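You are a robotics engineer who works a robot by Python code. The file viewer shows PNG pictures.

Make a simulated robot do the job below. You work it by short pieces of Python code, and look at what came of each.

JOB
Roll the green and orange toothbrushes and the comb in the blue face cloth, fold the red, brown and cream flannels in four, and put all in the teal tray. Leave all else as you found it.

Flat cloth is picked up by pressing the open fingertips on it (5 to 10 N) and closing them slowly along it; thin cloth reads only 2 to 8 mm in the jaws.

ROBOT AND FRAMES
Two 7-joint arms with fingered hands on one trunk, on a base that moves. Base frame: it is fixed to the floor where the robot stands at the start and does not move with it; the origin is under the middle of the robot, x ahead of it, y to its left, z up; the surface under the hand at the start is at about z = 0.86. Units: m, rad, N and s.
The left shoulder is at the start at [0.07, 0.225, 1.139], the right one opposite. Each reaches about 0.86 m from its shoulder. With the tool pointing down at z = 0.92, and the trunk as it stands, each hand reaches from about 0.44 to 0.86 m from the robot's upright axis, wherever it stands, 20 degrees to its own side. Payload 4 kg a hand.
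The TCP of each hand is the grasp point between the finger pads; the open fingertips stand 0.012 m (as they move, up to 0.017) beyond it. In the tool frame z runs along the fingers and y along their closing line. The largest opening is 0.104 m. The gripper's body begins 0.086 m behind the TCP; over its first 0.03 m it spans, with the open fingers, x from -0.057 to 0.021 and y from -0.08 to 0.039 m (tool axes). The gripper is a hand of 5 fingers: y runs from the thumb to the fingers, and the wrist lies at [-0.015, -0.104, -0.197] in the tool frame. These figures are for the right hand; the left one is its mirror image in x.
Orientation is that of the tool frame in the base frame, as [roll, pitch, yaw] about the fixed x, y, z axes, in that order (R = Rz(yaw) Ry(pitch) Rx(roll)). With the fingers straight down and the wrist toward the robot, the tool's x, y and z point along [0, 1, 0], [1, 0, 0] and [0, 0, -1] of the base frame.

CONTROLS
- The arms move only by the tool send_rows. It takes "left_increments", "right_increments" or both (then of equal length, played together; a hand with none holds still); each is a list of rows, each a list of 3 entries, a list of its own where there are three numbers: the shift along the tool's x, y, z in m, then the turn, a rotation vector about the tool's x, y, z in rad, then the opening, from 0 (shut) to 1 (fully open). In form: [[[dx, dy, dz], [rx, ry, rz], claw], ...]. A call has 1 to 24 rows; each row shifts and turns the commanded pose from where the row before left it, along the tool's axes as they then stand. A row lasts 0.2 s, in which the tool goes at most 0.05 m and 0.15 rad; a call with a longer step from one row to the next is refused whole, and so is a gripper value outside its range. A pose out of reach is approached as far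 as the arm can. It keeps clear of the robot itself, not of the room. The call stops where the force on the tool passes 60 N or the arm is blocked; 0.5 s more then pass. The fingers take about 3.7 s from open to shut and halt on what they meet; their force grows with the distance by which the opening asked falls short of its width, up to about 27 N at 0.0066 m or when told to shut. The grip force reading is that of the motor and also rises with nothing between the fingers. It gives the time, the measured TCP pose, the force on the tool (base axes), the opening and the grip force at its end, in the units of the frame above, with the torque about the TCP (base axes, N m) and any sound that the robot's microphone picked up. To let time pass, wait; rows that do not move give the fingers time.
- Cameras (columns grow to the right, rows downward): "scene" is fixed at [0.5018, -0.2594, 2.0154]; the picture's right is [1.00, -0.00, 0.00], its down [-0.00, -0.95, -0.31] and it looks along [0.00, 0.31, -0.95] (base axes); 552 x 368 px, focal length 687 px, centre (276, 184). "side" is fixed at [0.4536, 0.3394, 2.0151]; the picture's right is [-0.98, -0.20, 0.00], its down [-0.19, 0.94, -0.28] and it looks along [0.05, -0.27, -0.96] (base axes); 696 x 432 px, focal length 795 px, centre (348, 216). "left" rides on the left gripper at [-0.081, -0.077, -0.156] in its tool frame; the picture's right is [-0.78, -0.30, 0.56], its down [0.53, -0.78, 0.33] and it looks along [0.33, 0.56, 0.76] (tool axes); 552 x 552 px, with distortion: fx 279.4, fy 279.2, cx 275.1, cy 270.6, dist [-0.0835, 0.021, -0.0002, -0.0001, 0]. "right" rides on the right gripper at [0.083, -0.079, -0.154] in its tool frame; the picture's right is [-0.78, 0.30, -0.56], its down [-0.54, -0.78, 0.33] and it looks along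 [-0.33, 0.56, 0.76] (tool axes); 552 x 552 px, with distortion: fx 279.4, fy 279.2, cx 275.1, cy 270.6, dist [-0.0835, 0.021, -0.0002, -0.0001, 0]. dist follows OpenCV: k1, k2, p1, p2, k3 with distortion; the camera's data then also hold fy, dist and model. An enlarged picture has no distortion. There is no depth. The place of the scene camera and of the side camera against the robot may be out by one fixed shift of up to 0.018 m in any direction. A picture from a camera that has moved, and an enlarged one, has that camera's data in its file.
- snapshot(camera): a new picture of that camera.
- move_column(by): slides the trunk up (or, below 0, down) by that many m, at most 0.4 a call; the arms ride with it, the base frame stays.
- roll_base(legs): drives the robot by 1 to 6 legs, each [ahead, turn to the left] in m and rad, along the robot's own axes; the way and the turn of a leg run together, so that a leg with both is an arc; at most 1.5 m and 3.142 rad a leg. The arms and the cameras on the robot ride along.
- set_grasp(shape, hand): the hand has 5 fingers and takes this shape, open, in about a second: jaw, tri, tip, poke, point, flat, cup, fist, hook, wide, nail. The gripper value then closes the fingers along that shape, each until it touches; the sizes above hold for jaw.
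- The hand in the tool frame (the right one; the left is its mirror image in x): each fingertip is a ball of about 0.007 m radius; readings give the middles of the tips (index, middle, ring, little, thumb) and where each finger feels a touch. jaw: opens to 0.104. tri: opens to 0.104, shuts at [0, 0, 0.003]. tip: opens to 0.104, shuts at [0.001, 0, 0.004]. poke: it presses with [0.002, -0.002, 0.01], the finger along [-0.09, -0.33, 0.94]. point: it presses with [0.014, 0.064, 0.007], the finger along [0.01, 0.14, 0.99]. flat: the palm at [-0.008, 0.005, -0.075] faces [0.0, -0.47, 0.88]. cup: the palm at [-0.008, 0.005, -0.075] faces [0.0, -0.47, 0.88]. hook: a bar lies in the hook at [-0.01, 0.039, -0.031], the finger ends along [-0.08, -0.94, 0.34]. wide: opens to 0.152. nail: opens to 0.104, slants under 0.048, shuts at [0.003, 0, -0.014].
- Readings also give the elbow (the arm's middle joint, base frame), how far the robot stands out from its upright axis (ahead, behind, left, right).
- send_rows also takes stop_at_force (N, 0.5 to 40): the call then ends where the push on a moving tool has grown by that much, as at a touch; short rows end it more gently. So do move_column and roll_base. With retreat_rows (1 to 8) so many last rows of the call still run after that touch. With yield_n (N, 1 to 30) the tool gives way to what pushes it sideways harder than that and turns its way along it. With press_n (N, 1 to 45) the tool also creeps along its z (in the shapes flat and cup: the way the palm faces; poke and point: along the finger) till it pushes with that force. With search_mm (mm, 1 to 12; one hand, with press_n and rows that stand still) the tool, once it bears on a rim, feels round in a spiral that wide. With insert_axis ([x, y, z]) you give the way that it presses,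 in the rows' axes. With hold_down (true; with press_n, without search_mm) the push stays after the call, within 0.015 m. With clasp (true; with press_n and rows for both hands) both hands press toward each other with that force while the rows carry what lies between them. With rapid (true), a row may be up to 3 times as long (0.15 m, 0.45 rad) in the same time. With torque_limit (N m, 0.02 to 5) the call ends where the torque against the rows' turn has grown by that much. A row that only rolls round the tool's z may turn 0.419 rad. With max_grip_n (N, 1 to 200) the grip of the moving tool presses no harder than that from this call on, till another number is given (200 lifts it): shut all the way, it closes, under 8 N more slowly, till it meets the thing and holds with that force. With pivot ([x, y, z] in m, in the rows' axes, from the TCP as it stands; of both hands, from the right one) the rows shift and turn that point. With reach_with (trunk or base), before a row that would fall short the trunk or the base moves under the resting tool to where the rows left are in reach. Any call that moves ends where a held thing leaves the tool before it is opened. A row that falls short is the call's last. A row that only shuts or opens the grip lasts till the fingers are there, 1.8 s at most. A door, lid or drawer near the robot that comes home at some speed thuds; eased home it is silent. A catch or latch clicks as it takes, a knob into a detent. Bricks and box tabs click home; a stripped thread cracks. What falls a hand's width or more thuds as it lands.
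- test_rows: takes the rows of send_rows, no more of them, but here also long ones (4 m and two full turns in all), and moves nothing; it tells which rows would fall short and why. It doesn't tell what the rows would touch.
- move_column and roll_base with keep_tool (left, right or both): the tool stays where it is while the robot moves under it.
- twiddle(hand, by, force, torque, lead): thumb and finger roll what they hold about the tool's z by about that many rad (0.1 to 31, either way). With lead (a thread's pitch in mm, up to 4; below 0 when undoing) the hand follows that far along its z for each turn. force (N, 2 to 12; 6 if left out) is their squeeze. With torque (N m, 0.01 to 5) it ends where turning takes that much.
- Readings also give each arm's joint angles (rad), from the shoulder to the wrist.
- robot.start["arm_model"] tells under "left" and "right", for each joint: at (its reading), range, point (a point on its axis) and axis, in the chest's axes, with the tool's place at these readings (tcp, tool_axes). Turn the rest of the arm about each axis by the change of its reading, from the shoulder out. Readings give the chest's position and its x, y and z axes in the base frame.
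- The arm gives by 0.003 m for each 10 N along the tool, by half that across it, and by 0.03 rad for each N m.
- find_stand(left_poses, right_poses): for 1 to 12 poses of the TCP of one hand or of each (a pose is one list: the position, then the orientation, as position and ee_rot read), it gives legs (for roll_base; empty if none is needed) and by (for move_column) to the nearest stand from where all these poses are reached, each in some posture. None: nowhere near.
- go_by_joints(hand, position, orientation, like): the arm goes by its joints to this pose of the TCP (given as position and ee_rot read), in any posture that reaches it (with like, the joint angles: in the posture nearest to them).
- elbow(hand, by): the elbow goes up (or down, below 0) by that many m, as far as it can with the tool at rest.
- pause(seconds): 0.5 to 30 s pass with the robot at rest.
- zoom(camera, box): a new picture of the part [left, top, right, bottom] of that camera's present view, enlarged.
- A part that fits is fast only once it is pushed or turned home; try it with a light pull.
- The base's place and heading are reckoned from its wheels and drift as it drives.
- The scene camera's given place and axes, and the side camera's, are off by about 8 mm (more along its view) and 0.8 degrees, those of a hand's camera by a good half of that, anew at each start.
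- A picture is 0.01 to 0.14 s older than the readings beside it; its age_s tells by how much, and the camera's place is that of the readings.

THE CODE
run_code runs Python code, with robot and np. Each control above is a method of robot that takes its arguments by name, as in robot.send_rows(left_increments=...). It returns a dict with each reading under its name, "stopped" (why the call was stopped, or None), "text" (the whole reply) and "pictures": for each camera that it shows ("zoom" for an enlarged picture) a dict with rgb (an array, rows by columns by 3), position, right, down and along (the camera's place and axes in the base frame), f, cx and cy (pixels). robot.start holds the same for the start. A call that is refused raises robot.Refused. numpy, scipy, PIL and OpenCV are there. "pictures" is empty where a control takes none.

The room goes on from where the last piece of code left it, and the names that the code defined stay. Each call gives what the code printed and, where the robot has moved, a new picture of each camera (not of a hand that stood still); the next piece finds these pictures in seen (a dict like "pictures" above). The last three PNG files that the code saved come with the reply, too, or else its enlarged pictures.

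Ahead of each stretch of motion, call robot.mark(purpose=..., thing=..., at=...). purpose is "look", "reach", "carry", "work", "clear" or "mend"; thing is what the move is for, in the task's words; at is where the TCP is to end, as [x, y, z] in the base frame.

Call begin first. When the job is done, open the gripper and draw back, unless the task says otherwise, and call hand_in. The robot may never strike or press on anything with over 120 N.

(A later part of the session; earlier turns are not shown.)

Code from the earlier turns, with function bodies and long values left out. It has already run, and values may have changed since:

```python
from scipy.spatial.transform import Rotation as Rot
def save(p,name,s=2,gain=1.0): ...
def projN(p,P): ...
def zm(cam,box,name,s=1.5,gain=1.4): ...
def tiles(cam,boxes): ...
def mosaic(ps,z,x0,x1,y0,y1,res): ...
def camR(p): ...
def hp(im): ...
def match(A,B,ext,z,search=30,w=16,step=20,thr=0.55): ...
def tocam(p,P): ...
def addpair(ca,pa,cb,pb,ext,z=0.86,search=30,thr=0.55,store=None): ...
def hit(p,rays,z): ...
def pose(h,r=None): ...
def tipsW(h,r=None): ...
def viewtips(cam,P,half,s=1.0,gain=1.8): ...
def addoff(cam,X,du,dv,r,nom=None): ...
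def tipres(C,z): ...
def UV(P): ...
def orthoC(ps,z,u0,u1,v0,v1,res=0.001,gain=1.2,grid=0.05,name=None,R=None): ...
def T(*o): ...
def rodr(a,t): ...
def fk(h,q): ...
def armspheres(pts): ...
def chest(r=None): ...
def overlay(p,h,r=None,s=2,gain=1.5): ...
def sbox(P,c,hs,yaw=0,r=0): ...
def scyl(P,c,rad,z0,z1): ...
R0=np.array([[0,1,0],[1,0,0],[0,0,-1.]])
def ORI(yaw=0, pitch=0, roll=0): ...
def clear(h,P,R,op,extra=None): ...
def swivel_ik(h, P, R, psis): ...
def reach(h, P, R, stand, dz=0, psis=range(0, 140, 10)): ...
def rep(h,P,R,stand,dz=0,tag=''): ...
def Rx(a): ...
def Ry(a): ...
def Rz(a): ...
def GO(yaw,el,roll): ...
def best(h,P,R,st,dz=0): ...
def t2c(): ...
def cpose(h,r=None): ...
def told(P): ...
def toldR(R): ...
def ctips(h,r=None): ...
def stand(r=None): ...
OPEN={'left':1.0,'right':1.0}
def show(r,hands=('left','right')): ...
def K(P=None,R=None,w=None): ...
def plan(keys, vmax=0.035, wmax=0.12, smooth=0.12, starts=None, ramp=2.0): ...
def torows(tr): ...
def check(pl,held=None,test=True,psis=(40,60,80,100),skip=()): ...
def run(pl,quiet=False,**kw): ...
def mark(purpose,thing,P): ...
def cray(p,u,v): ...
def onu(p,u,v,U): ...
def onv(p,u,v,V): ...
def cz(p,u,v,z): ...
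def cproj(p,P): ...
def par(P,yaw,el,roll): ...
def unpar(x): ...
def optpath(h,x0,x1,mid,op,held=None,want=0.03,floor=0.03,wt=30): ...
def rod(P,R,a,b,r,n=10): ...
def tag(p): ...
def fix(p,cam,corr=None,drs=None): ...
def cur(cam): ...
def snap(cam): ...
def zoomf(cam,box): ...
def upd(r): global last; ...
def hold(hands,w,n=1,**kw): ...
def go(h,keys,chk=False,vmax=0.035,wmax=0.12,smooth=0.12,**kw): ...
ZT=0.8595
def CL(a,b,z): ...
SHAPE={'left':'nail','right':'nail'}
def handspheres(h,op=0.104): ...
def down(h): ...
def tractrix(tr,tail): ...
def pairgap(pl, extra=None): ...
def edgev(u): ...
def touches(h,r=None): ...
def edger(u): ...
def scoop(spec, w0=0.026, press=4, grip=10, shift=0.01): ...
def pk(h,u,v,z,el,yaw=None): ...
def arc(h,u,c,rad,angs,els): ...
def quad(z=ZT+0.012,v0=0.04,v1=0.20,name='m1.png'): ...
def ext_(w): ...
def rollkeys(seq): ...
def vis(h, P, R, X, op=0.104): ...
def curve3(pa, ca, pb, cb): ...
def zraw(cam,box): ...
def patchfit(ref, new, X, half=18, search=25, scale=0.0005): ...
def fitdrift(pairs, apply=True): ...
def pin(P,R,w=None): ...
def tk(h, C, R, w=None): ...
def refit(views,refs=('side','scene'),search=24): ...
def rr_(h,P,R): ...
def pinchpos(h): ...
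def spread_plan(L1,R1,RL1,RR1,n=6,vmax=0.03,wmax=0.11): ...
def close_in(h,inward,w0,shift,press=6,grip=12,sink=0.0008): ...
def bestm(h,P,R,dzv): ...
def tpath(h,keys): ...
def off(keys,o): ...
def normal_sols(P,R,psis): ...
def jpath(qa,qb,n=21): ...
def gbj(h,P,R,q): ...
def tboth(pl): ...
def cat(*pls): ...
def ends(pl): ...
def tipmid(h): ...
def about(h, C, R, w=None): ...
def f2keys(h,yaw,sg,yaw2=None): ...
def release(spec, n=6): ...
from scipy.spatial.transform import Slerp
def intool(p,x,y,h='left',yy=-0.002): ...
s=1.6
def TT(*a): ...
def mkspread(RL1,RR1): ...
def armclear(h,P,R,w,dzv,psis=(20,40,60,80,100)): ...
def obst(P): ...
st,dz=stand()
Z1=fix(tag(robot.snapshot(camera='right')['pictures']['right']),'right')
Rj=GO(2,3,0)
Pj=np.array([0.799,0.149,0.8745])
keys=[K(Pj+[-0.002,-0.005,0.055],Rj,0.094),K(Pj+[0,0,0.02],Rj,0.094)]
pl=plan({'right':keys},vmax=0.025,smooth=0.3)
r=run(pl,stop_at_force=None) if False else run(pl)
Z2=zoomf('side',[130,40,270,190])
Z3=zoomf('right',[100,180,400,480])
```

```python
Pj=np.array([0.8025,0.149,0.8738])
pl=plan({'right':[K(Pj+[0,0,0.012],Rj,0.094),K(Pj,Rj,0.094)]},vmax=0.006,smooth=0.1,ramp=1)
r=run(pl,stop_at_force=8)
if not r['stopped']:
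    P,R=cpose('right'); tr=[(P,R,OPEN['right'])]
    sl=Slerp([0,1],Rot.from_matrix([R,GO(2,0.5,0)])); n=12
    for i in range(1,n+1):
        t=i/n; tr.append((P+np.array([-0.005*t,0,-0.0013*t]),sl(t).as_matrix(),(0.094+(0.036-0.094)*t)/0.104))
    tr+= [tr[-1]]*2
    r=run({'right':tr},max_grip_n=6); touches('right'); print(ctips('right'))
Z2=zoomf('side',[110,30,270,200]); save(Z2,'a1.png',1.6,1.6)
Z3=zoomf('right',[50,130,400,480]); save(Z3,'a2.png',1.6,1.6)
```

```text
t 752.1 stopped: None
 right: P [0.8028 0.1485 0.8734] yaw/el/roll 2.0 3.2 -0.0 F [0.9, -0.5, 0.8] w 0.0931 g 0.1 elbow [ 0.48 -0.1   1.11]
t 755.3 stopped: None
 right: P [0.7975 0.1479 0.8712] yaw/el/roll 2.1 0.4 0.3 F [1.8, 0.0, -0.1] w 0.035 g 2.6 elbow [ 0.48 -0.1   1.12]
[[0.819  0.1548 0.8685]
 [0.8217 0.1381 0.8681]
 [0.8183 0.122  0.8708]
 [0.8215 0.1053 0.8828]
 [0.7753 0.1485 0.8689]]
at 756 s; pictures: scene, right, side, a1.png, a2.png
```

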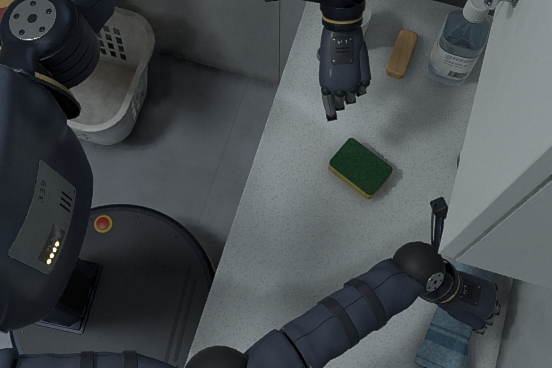

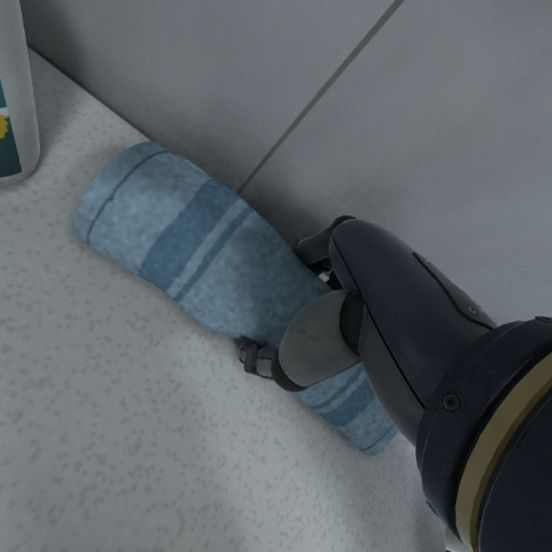

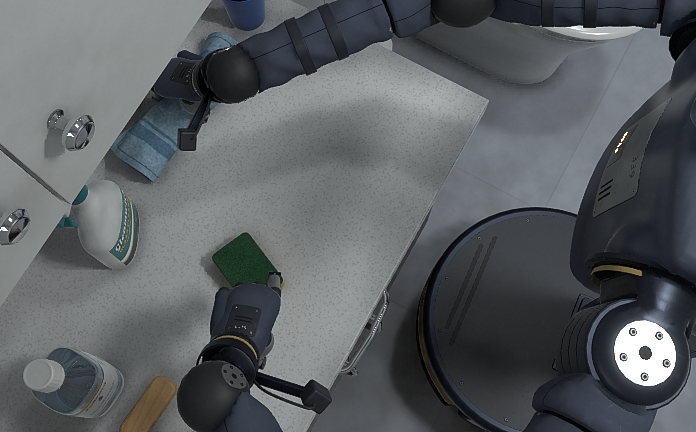

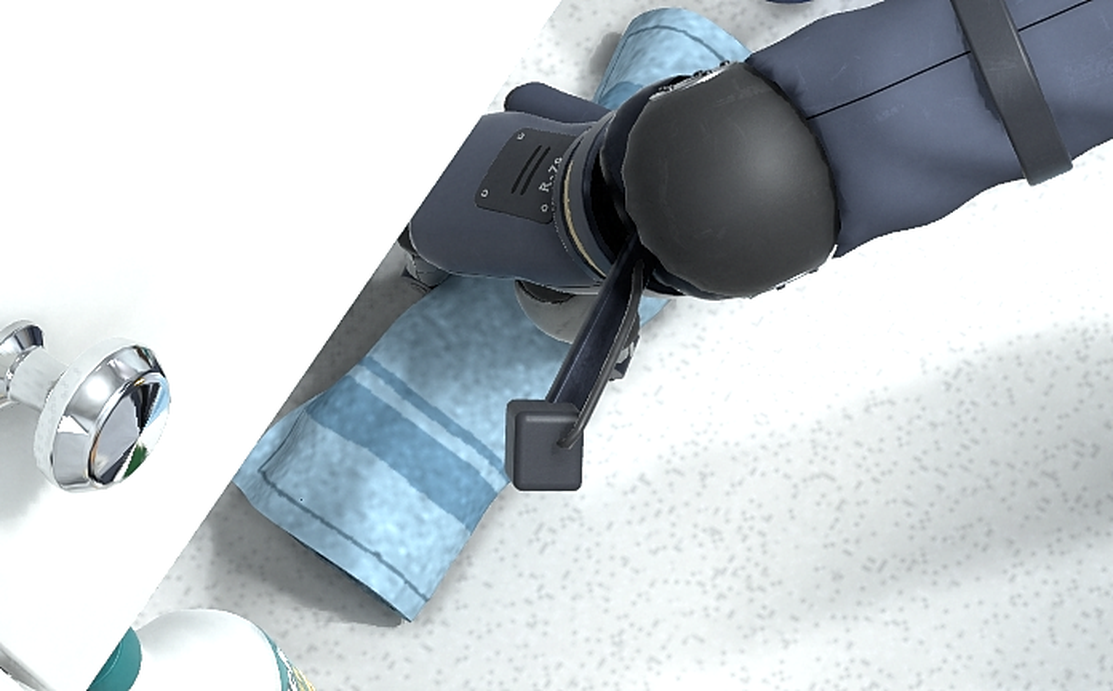

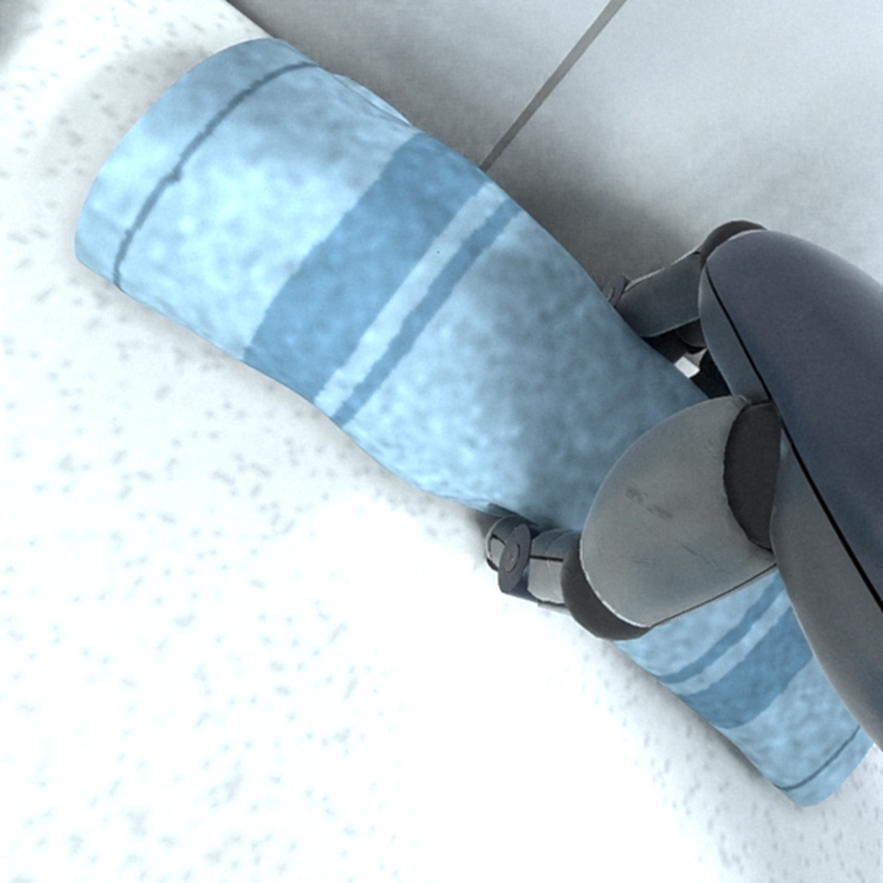

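```python
P,R=cpose('right'); tr=[(P,R,OPEN['right'])]
for i,w in enumerate([0.032,0.028,0.024,0.02,0.016,0.012,0.006,0,0,0]): tr.append((P+[0,0,min(0.003,0.0005*(i+1))],R,w/0.104))
r=run({'right':tr},max_grip_n=9); touches('right'); print(ctips('right'))
mark('carry','blue face cloth roll',(0.815,-0.315,0.975))
P,R=cpose('right')
r=run(plan({'right':[K(P+[-0.006,0,0.035],GO(4,2,0))]},vmax=0.01)); touches('right')
Z2=zoomf('side',[100,20,270,200]); save(Z2,'a1.png',1.6,1.6)
Z3=zoomf('right',[50,130,430,510]); save(Z3,'a2.png',1.6,1.6)
Z4=zoomf('left',[100,110,240,250]); save(Z4,'a3.png',1.6,1.8)
```

```text
t 758.0 stopped: None
 right: P [0.7979 0.1481 0.8745] yaw/el/roll 2.1 0.5 0.3 F [1.4, -0.4, -1.4] w 0.0251 g 9.0 elbow [ 0.48 -0.1   1.12]
[[0.8145 0.1546 0.8725]
 [0.8158 0.138  0.8716]
 [0.8131 0.1217 0.875 ]
 [0.8167 0.1066 0.8861]
 [0.7793 0.1487 0.8723]]
t 759.5 stopped: None
 right: P [0.7918 0.1481 0.91  ] yaw/el/roll 3.6 1.7 0.0 F [1.4, -0.2, -2.6] w 0.0251 g 9.9 elbow [ 0.49 -0.12  1.13]
at 760 s; pictures: scene, right, side, a1.png, a2.png, a3.png
```

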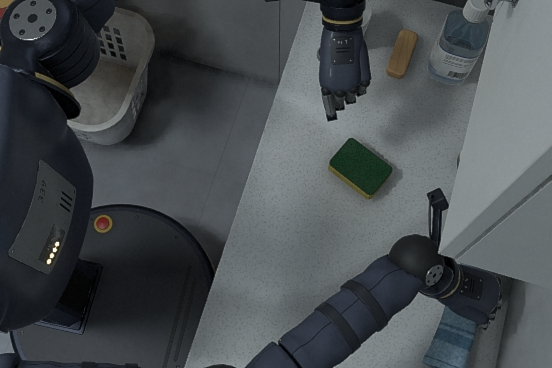

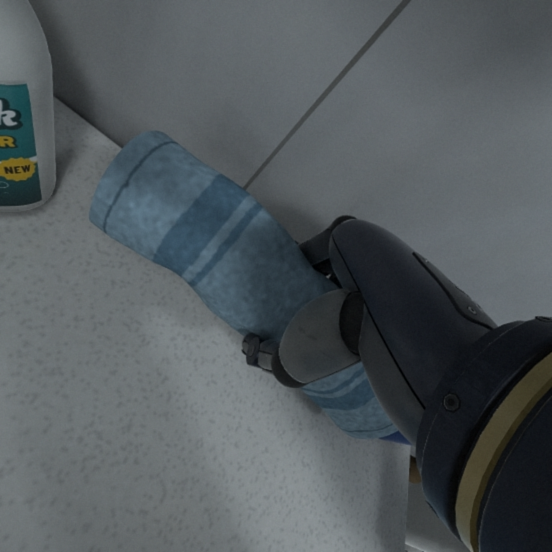

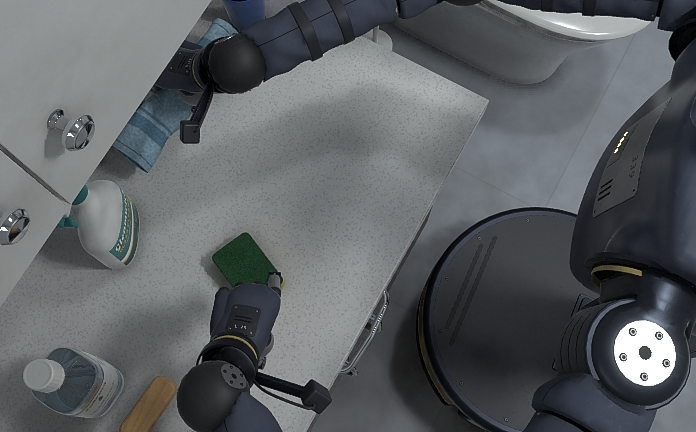

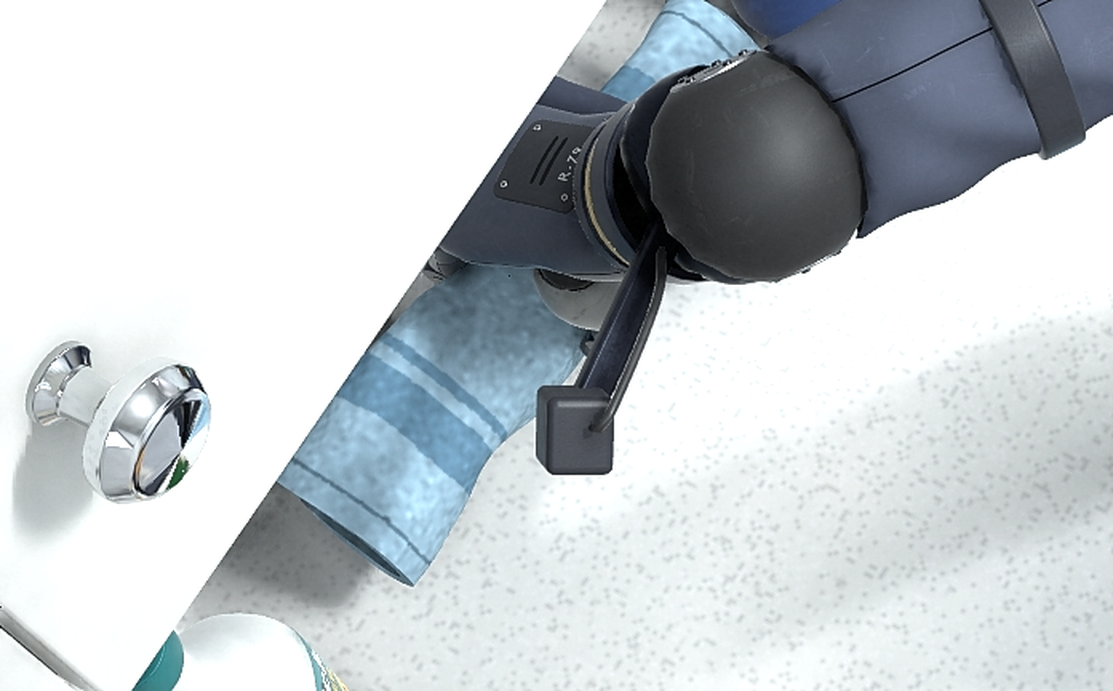

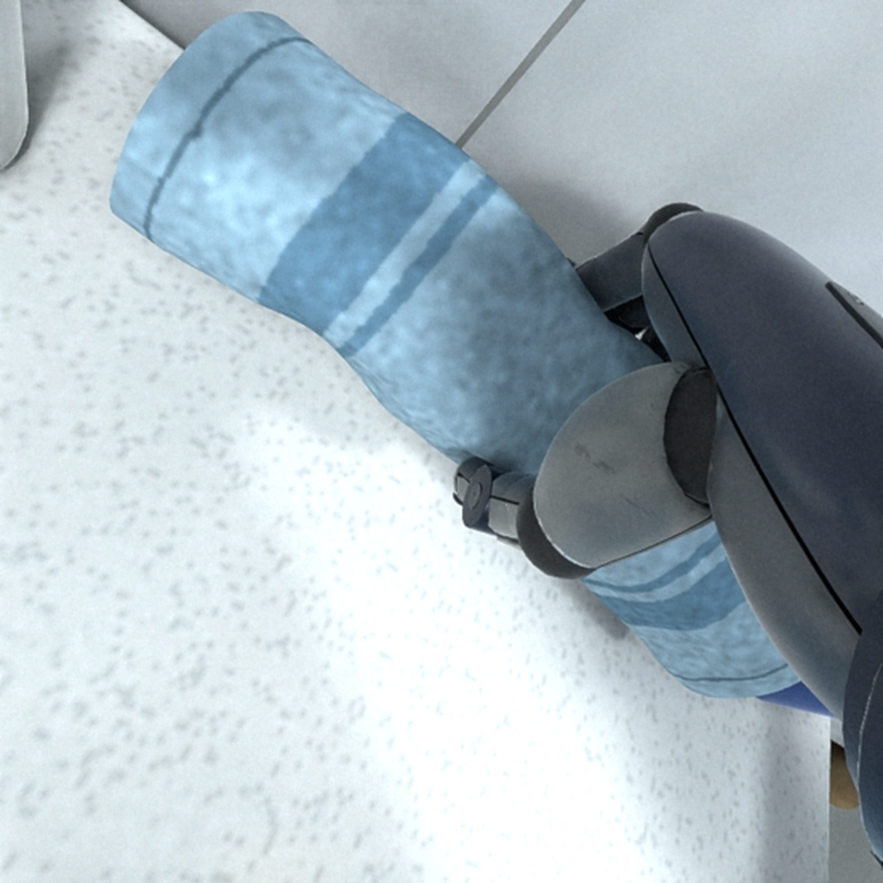

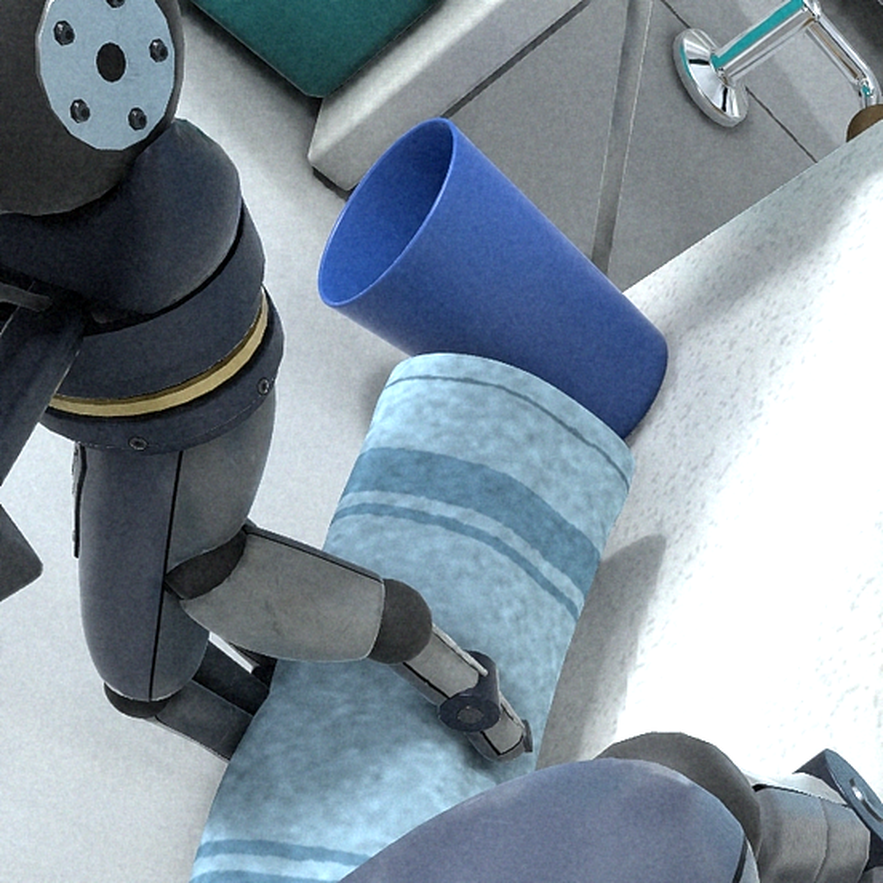

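```python
P,R=cpose('right'); print(P)
def rel(X): return (R.T@(X-P)).round(3)
for nm,a in [('knot',((Z2,385,520),(Z3,197,133))),('near-left',((Z2,413,584),(Z3,112,205))),('stripe near',((Z2,505,442),(Z3,340,352))),('right near',((Z4,632,470),(Z3,680,680)))]:
    X,e=TT(*a); print(nm,X,'tool',rel(X),e)
for z in (0.92,0.935):
    print(z,'right end side',cz(Z2,690/s,0/s,z).round(3),cz(Z2,760/s,50/s,z).round(3),'left cam',cz(Z4,400/s,362/s,z).round(3),cz(Z4,520/s,365/s,z).round(3))
    print('   far side',cz(Z3,255/s,12/s,z).round(3),cz(Z3,405/s,113/s,z).round(3),cz(Z2,380/s,330/s,z).round(3),cz(Z2,610/s,85/s,z).round(3))
Z5=zoomf('scene',[400,268,520,368]); save(Z5,'a1.png',1.6,1.7)
```

```text
[0.7918 0.1481 0.91  ]
knot [0.7885 0.2592 0.9484] tool [ 0.111  0.005 -0.038] [0.0001, 0.0001]
near-left [0.7791 0.2694 0.9158] tool [ 0.122 -0.005 -0.006] [0.0003, 0.0003]
stripe near [0.777  0.2056 0.9228] tool [ 0.058 -0.011 -0.013] [0.0, 0.0]
right near [0.7616 0.0311 0.8838] tool [-0.115 -0.038  0.025] [0.0025, 0.0025]
0.92 right end side [0.817 0.01  0.92 ] [0.781 0.015 0.92 ] left cam [ 0.854 -0.037  0.92 ] [0.778 0.009 0.92 ]
   far side [0.858 0.284 0.92 ] [0.867 0.232 0.92 ] [0.845 0.19  0.92 ] [0.824 0.057 0.92 ]
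0.935 right end side [0.81  0.016 0.935] [0.775 0.021 0.935] left cam [ 0.825 -0.008  0.935] [0.753 0.035 0.935]
   far side [0.843 0.278 0.935] [0.85  0.231 0.935] [0.838 0.193 0.935] [0.818 0.063 0.935]
at 760 s; pictures: a1.png
```

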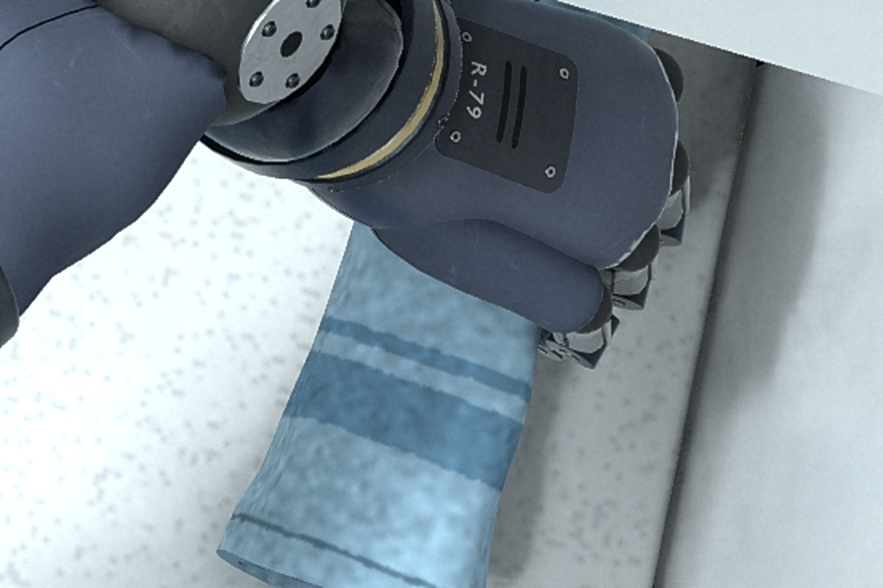

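```python
held={'right':np.array([[x,yc+dy,zc_,0.018] for x,yc,zc_ in ((0.105,0.027,-0.022),(0.06,0.018,-0.018),(-0.06,0.004,-0.005),(-0.11,-0.002,0.007)) for dy in (-0.02,0.02)])}
Rk=GO(7.5,7,-5)
keys=[K((0.772,0.138,0.985),GO(6,4,-3)),K((0.745,0.035,1.095),GO(7,5,-5)),K((0.775,-0.12,1.118),GO(7.5,6,-5)),K((0.805,-0.29,1.11),Rk),K((0.808,-0.333,1.075),Rk)]
pl=plan({'right':keys},vmax=0.026,wmax=0.06,smooth=0.4,ramp=4); check(pl,held=held)
kd=[K((0.808,-0.333,0.979),Rk)]
pld=plan({'right':kd},vmax=0.014,starts=ends(pl)); check(pld,held=held,test=False)
H=held['right']; Pq=np.array([0.808,-0.333,0.979]); print((H[:,:3]@Rk.T+Pq).round(3))
print(tpath('right',keys+kd))
```

```text
right 28 rows; hand {'wall': (0.019, 28), 'cab': (0.025, 8), 'bcup': (0.011, 5), 't_far': (0.024, 28), 't_right': (0.018, 28)} low 0.0238 arm {} joint margin 0.30
  test: every row is in reach
right fingertips at the last pose, as now bent (base frame): [[0.689, -0.56, 1.075], [0.686, -0.576, 1.077], [0.681, -0.592, 1.081], [0.68, -0.607, 1.094], [0.654, -0.559, 1.072]]
right 9 rows; hand {'wall': (0.019, 9), 'shelf': (0.005, 9), 't_far': (0.016, 3), 't_right': (0.012, 9)} low 0.1004 arm {} joint margin 0.95
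[[ 0.799 -0.227  0.993]
 [ 0.839 -0.222  0.997]
 [ 0.796 -0.273  0.991]
 [ 0.836 -0.267  0.996]
 [ 0.799 -0.394  0.987]
 [ 0.838 -0.389  0.992]
 [ 0.8   -0.445  0.979]
 [ 0.84  -0.44   0.984]]
(15, 'every row is in reach')
at 760 s; pictures: scene, side
```

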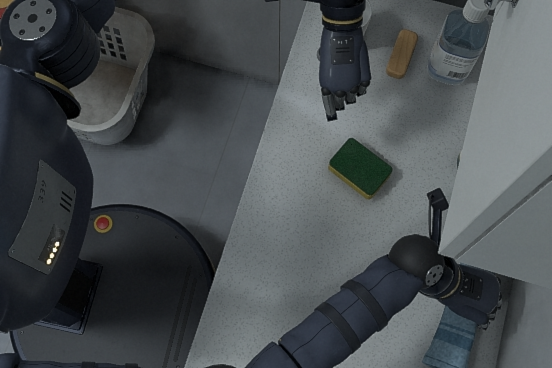

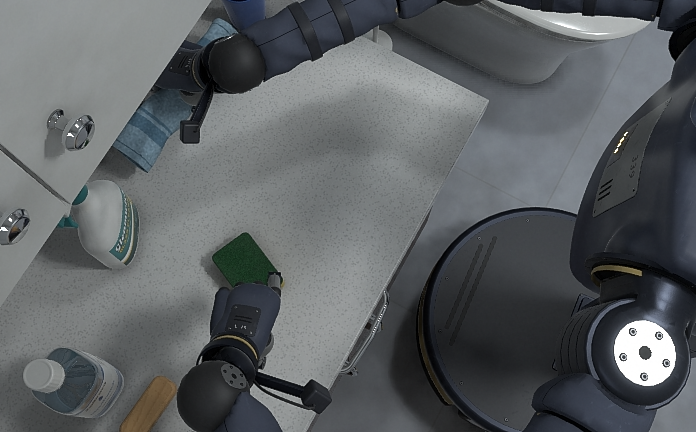

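```python
import inspect,time
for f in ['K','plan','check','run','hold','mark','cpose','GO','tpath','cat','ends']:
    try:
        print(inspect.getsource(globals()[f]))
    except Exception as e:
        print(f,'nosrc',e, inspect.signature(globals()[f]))
print(cpose('right'))
print(held)
print(kd)
print(obst)
```

```text
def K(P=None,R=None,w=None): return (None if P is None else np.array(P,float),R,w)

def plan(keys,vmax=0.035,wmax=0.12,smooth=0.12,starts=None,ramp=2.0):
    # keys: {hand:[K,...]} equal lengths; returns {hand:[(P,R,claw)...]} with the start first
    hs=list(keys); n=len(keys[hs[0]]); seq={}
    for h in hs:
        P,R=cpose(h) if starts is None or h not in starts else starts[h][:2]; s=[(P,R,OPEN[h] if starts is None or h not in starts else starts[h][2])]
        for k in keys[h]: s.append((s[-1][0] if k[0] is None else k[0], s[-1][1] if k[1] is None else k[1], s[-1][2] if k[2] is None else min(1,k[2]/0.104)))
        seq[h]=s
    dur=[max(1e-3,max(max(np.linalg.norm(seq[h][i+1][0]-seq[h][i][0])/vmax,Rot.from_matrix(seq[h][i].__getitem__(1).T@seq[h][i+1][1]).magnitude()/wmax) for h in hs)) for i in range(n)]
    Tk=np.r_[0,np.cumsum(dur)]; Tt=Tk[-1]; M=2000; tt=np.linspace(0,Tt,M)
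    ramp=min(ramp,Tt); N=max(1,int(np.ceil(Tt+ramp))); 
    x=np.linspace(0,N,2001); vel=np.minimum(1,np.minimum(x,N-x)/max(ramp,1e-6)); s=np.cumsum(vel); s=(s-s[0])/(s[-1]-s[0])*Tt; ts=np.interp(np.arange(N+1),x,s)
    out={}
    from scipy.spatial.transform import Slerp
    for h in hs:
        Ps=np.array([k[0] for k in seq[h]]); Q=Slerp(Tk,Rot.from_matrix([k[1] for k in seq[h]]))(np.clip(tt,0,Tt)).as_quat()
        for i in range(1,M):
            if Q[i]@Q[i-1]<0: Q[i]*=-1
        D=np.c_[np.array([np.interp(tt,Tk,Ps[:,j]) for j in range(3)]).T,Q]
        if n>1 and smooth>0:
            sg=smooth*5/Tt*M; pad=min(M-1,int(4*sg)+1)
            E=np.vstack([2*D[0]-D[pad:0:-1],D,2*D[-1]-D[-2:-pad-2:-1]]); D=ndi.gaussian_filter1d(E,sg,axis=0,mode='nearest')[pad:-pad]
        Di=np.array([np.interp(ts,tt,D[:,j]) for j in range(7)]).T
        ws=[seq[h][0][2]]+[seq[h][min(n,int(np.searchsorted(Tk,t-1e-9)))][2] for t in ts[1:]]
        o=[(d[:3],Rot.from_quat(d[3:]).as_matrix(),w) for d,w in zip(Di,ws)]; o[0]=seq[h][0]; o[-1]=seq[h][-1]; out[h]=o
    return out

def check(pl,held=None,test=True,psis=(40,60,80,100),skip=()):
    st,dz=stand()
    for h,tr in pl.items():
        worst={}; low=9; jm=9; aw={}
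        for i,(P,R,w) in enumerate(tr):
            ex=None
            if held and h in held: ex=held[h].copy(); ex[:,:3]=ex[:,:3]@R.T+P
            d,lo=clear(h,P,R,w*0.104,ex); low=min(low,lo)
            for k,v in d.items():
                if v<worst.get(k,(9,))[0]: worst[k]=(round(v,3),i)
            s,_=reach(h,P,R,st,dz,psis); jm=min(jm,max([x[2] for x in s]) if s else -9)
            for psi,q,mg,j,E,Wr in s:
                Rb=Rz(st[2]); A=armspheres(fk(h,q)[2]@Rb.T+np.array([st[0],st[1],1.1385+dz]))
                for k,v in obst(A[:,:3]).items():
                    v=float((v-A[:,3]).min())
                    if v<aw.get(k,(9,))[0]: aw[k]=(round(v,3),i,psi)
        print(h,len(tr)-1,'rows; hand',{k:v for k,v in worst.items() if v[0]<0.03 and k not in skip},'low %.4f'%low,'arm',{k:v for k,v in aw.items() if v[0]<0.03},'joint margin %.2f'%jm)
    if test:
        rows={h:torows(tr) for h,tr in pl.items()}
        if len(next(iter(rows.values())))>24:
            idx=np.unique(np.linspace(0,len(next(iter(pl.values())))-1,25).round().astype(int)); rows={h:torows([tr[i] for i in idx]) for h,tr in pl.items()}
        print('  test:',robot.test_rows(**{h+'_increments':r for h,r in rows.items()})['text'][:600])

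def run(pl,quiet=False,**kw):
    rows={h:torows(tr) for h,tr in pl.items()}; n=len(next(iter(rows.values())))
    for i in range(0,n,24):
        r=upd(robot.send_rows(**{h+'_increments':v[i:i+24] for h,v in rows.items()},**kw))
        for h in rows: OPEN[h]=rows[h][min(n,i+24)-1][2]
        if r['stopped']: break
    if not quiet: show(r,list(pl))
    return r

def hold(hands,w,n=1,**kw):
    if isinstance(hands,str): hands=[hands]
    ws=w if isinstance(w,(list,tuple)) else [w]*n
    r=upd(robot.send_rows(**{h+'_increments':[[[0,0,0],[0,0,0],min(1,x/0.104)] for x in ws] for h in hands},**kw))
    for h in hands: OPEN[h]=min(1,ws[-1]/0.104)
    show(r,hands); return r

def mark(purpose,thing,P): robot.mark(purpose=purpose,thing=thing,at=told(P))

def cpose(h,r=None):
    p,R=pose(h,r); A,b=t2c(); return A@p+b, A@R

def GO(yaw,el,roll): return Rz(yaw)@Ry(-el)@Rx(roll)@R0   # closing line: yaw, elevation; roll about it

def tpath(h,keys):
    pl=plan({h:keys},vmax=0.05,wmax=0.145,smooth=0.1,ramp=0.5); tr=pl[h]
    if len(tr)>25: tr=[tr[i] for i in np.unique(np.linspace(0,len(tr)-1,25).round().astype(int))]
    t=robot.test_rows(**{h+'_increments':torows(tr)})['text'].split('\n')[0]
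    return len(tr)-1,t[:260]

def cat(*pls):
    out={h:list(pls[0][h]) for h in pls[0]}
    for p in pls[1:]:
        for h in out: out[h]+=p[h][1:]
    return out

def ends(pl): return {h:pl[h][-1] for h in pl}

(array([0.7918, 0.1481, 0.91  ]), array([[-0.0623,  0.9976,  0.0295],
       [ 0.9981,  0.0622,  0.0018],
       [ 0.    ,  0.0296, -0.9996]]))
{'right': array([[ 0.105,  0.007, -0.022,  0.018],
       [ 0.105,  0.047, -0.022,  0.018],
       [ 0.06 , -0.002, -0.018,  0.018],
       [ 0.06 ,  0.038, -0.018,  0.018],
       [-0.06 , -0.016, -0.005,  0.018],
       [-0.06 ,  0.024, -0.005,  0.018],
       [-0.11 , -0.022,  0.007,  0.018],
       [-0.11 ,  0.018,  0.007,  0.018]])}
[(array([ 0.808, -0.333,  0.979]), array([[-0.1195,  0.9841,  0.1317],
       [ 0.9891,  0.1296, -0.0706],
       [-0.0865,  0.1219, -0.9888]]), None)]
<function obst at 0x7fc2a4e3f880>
at 760 s; pictures: none, as the robot has not moved
```

```python
for c in ['scene','side','right']:
    p=fix(tag(robot.snapshot(camera=c)['pictures'][c]),c); save(p,'now_'+c+'.png',1.6)
    globals()['p_'+c]=p
```

```text
at 760 s; pictures: now_scene.png, now_side.png, now_right.png
```

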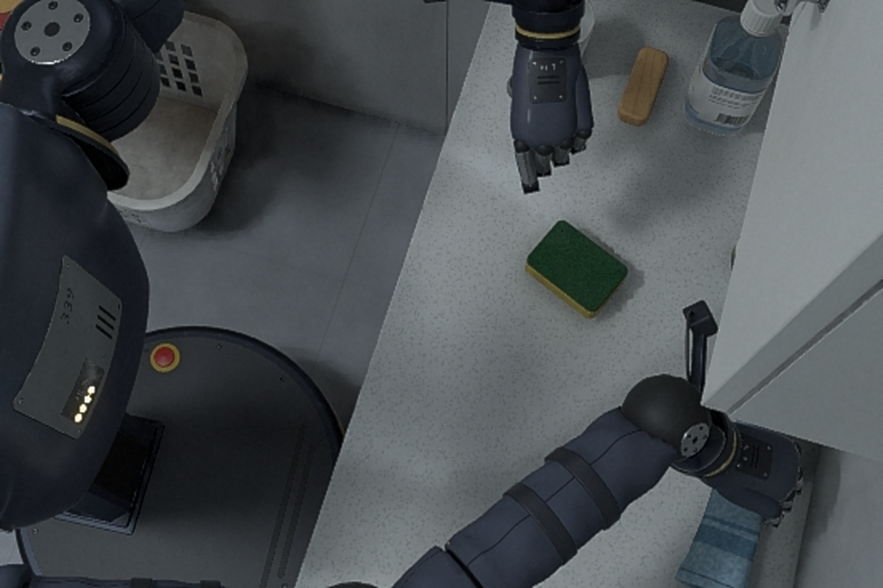

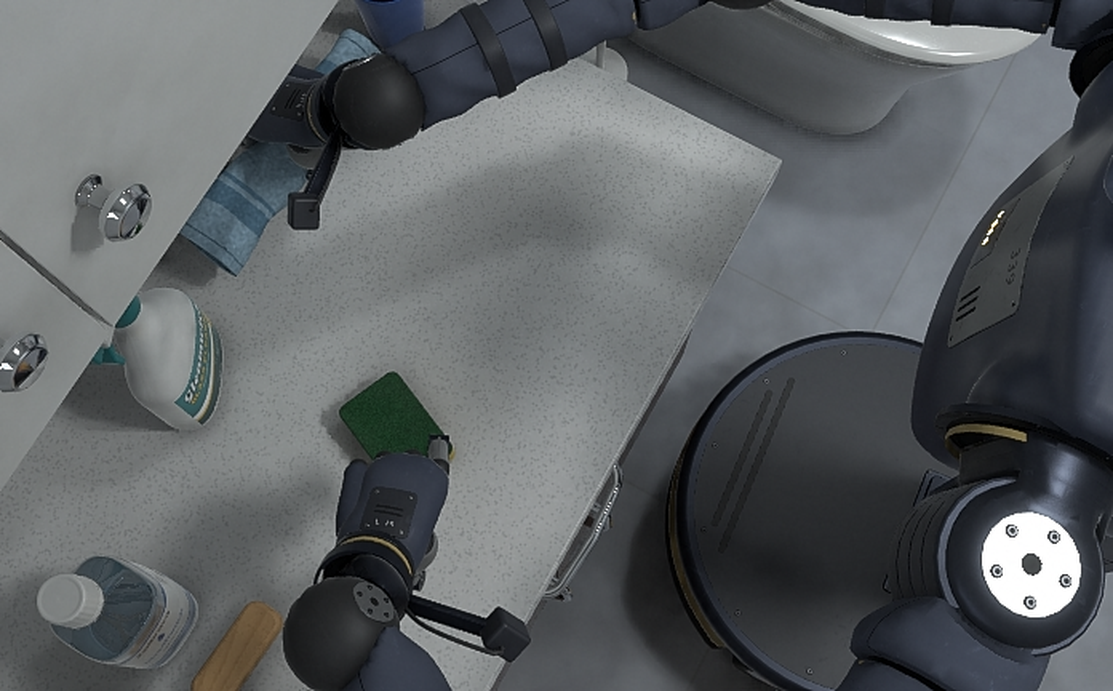

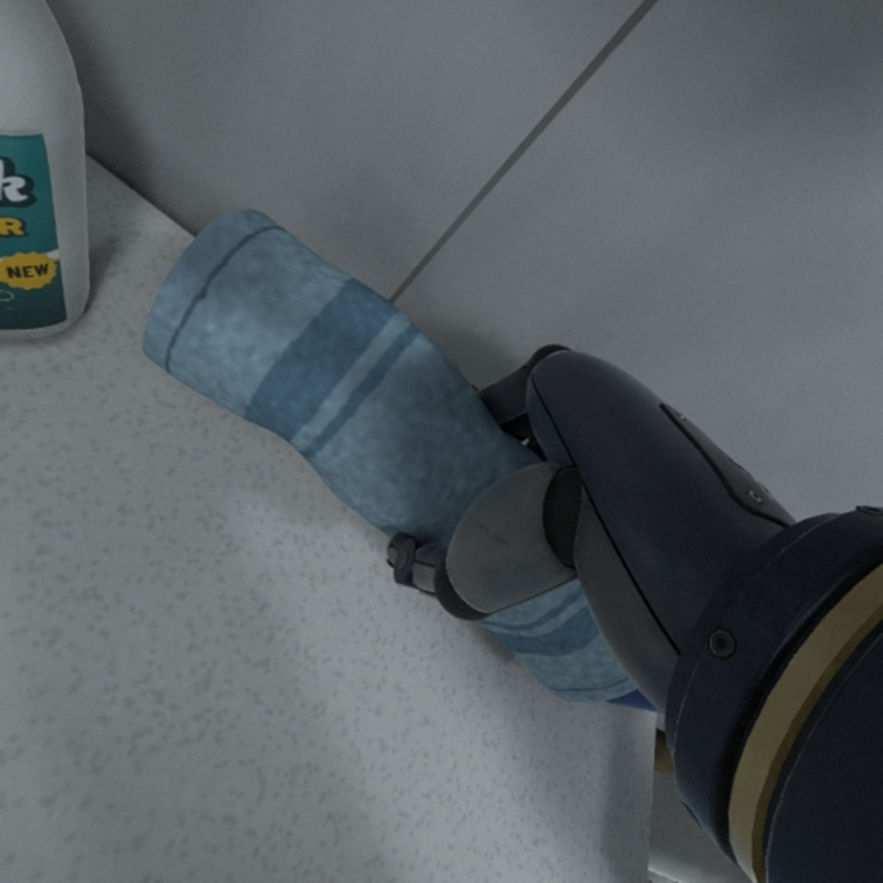

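```python
Rk=GO(7.5,7,-5)
for i,(P,R,w) in enumerate(pl['right']): print(i,P.round(3),w)
for k1 in [(0.772,0.148,1.0),(0.765,0.15,0.995),(0.76,0.152,0.995)]:
  for k2 in [(0.745,0.035,1.095),(0.735,0.04,1.08)]:
    keys=[K(k1,GO(4,3,0)),K(k2,GO(5,5,-2)),K((0.775,-0.12,1.118),GO(6,6,-4)),K((0.805,-0.29,1.11),Rk),K((0.808,-0.333,1.075),Rk)]
    p2=plan({'right':keys},vmax=0.028,wmax=0.1,smooth=0.15)
    print(k1,k2); check(p2,held=held,test=False)
print(Rot.from_matrix(pl['right'][5][1]@R0.T).as_euler('ZYX',degrees=True))
```

```text
0 [0.792 0.148 0.91 ] 0.0
1 [0.791 0.147 0.913] 0.0
2 [0.789 0.145 0.922] 0.0
3 [0.785 0.142 0.937] 0.0
4 [0.779 0.136 0.957] 0.0
5 [0.774 0.127 0.979] 0.0
6 [0.768 0.115 1.   ] 0.0
7 [0.764 0.101 1.02 ] 0.0
8 [0.759 0.085 1.039] 0.0
9 [0.756 0.067 1.056] 0.0
10 [0.753 0.048 1.071] 0.0
11 [0.753 0.028 1.084] 0.0
12 [0.754 0.006 1.093] 0.0
13 [ 0.756 -0.017  1.1  ] 0.0
14 [ 0.76  -0.042  1.105] 0.0
15 [ 0.765 -0.066  1.109] 0.0
16 [ 0.769 -0.092  1.112] 0.0
17 [ 0.774 -0.117  1.114] 0.0
18 [ 0.779 -0.142  1.115] 0.0
19 [ 0.783 -0.167  1.115] 0.0
20 [ 0.788 -0.192  1.114] 0.0
21 [ 0.792 -0.218  1.112] 0.0
22 [ 0.796 -0.242  1.109] 0.0
23 [ 0.8   -0.266  1.104] 0.0
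24 [ 0.803 -0.289  1.097] 0.0
25 [ 0.805 -0.309  1.088] 0.0
26 [ 0.807 -0.322  1.081] 0.0
27 [ 0.808 -0.33   1.076] 0.0
28 [ 0.808 -0.333  1.075] 0.0
(0.772, 0.148, 1.0) (0.745, 0.035, 1.095)
right 25 rows; hand {'wall': (0.019, 25), 'cab': (0.018, 7), 'bcup': (0.024, 3), 't_far': (0.024, 25), 't_left': (0.028, 12), 't_right': (0.018, 25)} low 0.0238 arm {} joint margin 0.30
(0.772, 0.148, 1.0) (0.735, 0.04, 1.08)
right 25 rows; hand {'wall': (0.019, 25), 'cab': (0.025, 6), 'bcup': (0.024, 3), 't_far': (0.024, 25), 't_left': (0.02, 12), 't_right': (0.018, 25)} low 0.0238 arm {} joint margin 0.30
(0.765, 0.15, 0.995) (0.745, 0.035, 1.095)
right 25 rows; hand {'wall': (0.019, 25), 'cab': (0.022, 7), 'bcup': (0.025, 0), 't_far': (0.024, 25), 't_left': (0.028, 12), 't_right': (0.018, 25)} low 0.0238 arm {} joint margin 0.30
(0.765, 0.15, 0.995) (0.735, 0.04, 1.08)
right 25 rows; hand {'wall': (0.019, 25), 'cab': (0.029, 7), 'bcup': (0.025, 0), 't_far': (0.024, 25), 't_left': (0.02, 12), 't_right': (0.018, 25)} low 0.0238 arm {} joint margin 0.30
(0.76, 0.152, 0.995) (0.745, 0.035, 1.095)
right 25 rows; hand {'wall': (0.019, 25), 'cab': (0.023, 11), 'bcup': (0.025, 0), 't_far': (0.024, 25), 't_left': (0.028, 12), 't_right': (0.018, 25)} low 0.0238 arm {} joint margin 0.30
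(0.76, 0.152, 0.995) (0.735, 0.04, 1.08)
right 25 rows; hand {'wall': (0.019, 25), 'bcup': (0.025, 0), 't_far': (0.024, 25), 't_left': (0.02, 12), 't_right': (0.018, 25)} low 0.0238 arm {} joint margin 0.30
[ 5.4623 -3.5301 -2.4459]
at 760 s; pictures: none, as the robot has not moved
```

```python
keys=[K((0.762,0.151,0.995),GO(4,3,0)),K((0.738,0.04,1.09),GO(5,5,-2)),K((0.772,-0.12,1.118),GO(6,6,-4)),K((0.803,-0.29,1.11),Rk),K((0.806,-0.331,1.08),Rk)]
pl=plan({'right':keys},vmax=0.03,wmax=0.1,smooth=0.15)
check(pl,held=held)
assert len(pl['right'])-1<=24
mark('carry','the roll (blue face cloth with toothbrushes and comb) to the teal tray',(0.808,-0.333,0.979))
r=run(pl)
print(touches('right') if 'touches' in globals() else '')
p=fix(tag(robot.snapshot(camera='right')['pictures']['right']),'right'); save(p,'r1.png',1.6,1.3); p_r1=p
```

```text
right 23 rows; hand {'wall': (0.021, 23), 'cab': (0.026, 6), 'bcup': (0.025, 0), 't_far': (0.029, 23), 't_left': (0.026, 11), 't_right': (0.022, 23)} low 0.0238 arm {} joint margin 0.30
  test: every row is in reach
right fingertips at the last pose, as now bent (base frame): [[0.688, -0.558, 1.08], [0.685, -0.573, 1.082], [0.68, -0.589, 1.085], [0.679, -0.604, 1.099], [0.653, -0.556, 1.077]]
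t 765.1 stopped: None
 right: P [ 0.8074 -0.3304  1.0811] yaw/el/roll 7.4 7.2 -5.0 F [0.6, -0.8, -0.5] w 0.0251 g 8.6 elbow [ 0.4  -0.45  1.19]
None
at 766 s; pictures: scene, right, side, r1.png
```

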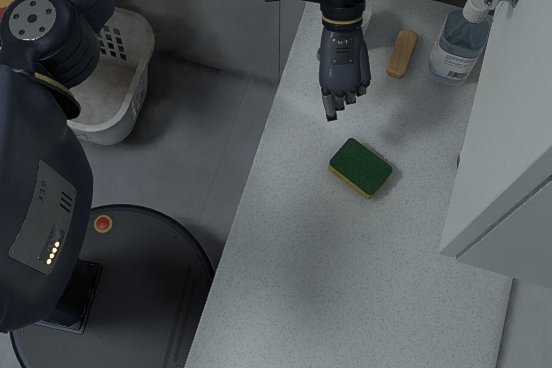

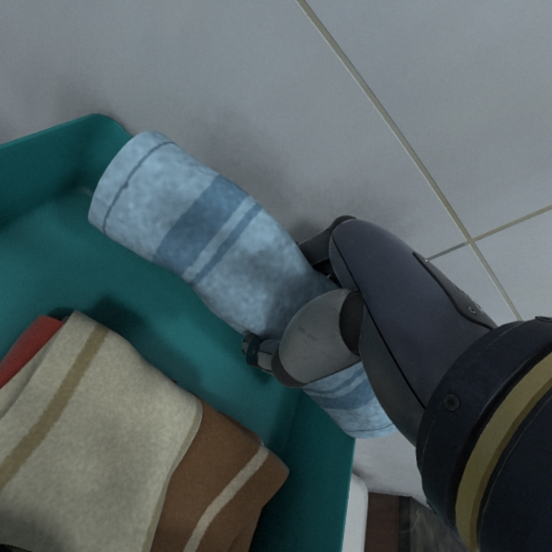

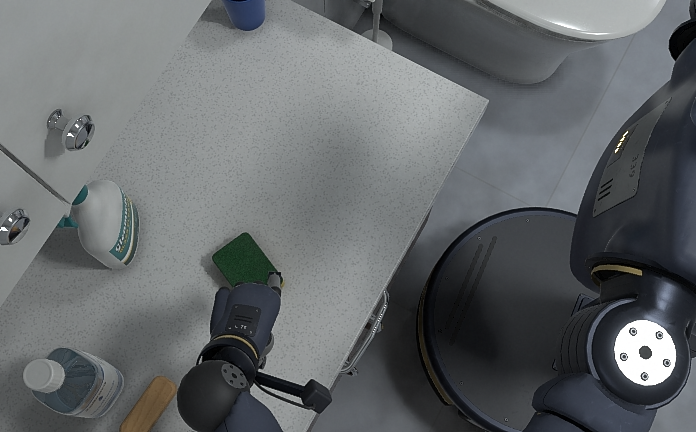

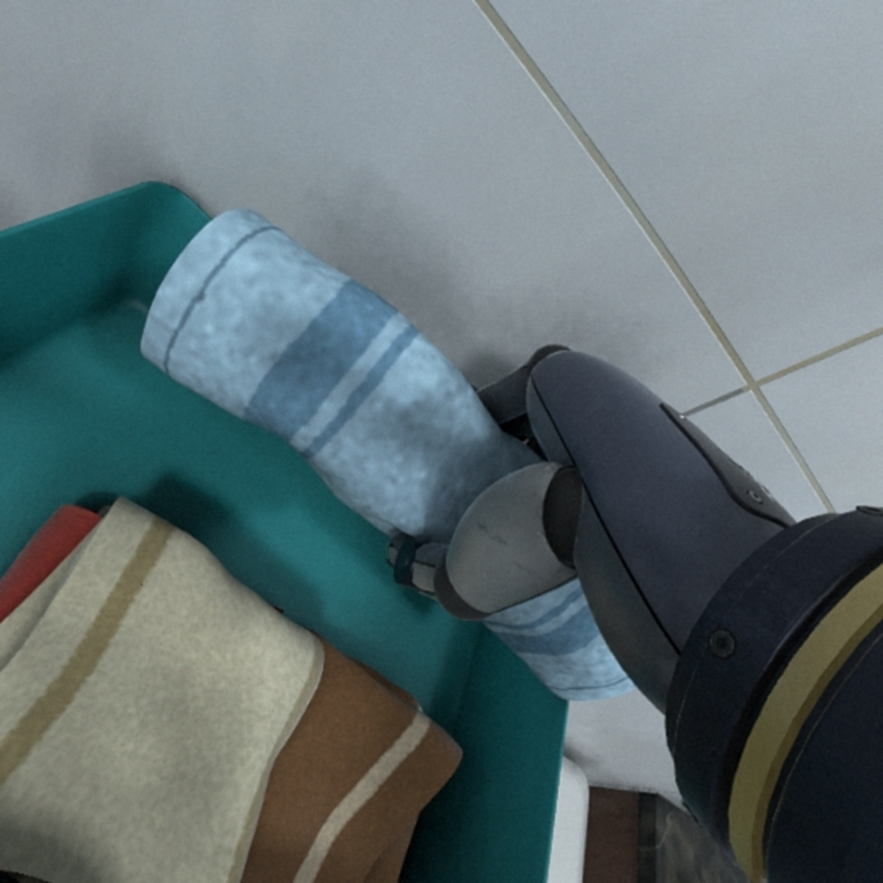

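```python
p=p_r1; s=1.6
print('cam',cray(p,276,276)[0])
for nm,(x,y) in dict(rimR1=(568,705),rimR2=(548,880),rimL1=(0,232),rimL2=(150,181),rimF=(210,217)).items():
    print(nm,cz(p,x/s,y/s,1.055).round(4))
for nm,(x,y) in dict(endR1=(565,698),endR2=(600,697),endR3=(635,690),endL1=(142,350),endL2=(180,255),endL3=(240,210)).items():
    print(nm,[cz(p,x/s,y/s,z).round(3) for z in (1.07,1.085,1.10,1.115)])
P,R=cpose('right'); print((held['right'][:,:3]@R.T+P).round(3))
for nm,(x,y,z) in dict(brown=(462,755,0.975),brown2=(330,645,0.985),cream=(122,498,1.0),cream2=(320,645,1.0),red=(68,508,0.98)).items():
    print(nm,cz(p,x/s,y/s,z).round(3))
```

```text
cam [ 0.6986 -0.2541  1.2244]
rimR1 [ 0.7904 -0.4772  1.055 ]
rimR2 [ 0.7136 -0.4787  1.055 ]
rimL1 [ 0.7984 -0.1443  1.055 ]
rimL2 [ 0.8685 -0.1444  1.055 ]
rimF [ 0.8787 -0.1707  1.055 ]
endR1 [array([ 0.784, -0.454,  1.07 ]), array([ 0.776, -0.435,  1.085]), array([ 0.768, -0.415,  1.1  ]), array([ 0.759, -0.396,  1.115])]
endR2 [array([ 0.798, -0.485,  1.07 ]), array([ 0.788, -0.462,  1.085]), array([ 0.778, -0.44 ,  1.1  ]), array([ 0.769, -0.417,  1.115])]
endR3 [array([ 0.817, -0.521,  1.07 ]), array([ 0.806, -0.495,  1.085]), array([ 0.794, -0.469,  1.1  ]), array([ 0.782, -0.443,  1.115])]
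endL1 [array([ 0.79 , -0.209,  1.07 ]), array([ 0.781, -0.213,  1.085]), array([ 0.772, -0.218,  1.1  ]), array([ 0.763, -0.222,  1.115])]
endL2 [array([ 0.834, -0.187,  1.07 ]), array([ 0.821, -0.193,  1.085]), array([ 0.808, -0.2  ,  1.1  ]), array([ 0.795, -0.206,  1.115])]
endL3 [array([ 0.881, -0.181,  1.07 ]), array([ 0.863, -0.188,  1.085]), array([ 0.845, -0.195,  1.1  ]), array([ 0.828, -0.202,  1.115])]
[[ 0.799 -0.224  1.095]
 [ 0.838 -0.219  1.1  ]
 [ 0.796 -0.27   1.093]
 [ 0.835 -0.265  1.098]
 [ 0.798 -0.391  1.089]
 [ 0.837 -0.386  1.094]
 [ 0.8   -0.442  1.081]
 [ 0.839 -0.437  1.086]]
brown [ 0.761 -0.483  0.975]
brown2 [ 0.771 -0.361  0.985]
cream [ 0.768 -0.234  1.   ]
cream2 [ 0.764 -0.349  1.   ]
red [ 0.757 -0.219  0.98 ]
at 766 s; pictures: none, as the robot has not moved
```

```python
pd=plan({'right':[K((0.808,-0.322,1.05),Rk),K((0.809,-0.322,1.005),Rk)]},vmax=0.018,wmax=0.1,smooth=0.1)
check(pd,held=held)
pd2=plan({'right':[K((0.809,-0.322,0.979),Rk)]},vmax=0.005,wmax=0.1,smooth=0.1,starts=ends(pd),ramp=0.5)
check(pd2,held=held,test=False)
r=run(pd)
p=fix(tag(r['pictures']['right']),'right') if 'right' in r['pictures'] else fix(tag(robot.snapshot(camera='right')['pictures']['right']),'right'); save(p,'r2.png',1.6,1.3); p_r2=p
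```

```text
right 7 rows; hand {'wall': (0.018, 7), 't_far': (0.015, 6), 't_right': (0.02, 2)} low 0.1264 arm {} joint margin 0.95
  test: every row is in reach
right fingertips at the last pose, as now bent (base frame): [[0.692, -0.55, 1.003], [0.689, -0.567, 1.006], [0.684, -0.582, 1.009], [0.683, -0.597, 1.023], [0.657, -0.549, 1.001]]
right 6 rows; hand {'wall': (0.018, 6), 'shelf': (0.005, 6), 't_far': (0.015, 0), 't_right': (0.023, 6)} low 0.1004 arm {} joint margin 1.04
t 767.5 stopped: None
 right: P [ 0.8093 -0.3223  1.004 ] yaw/el/roll 7.9 7.2 -5.0 F [1.1, -0.3, 0.1] w 0.0251 g 8.4 elbow [ 0.39 -0.45  1.16]
at 767 s; pictures: scene, right, side, r2.png
```

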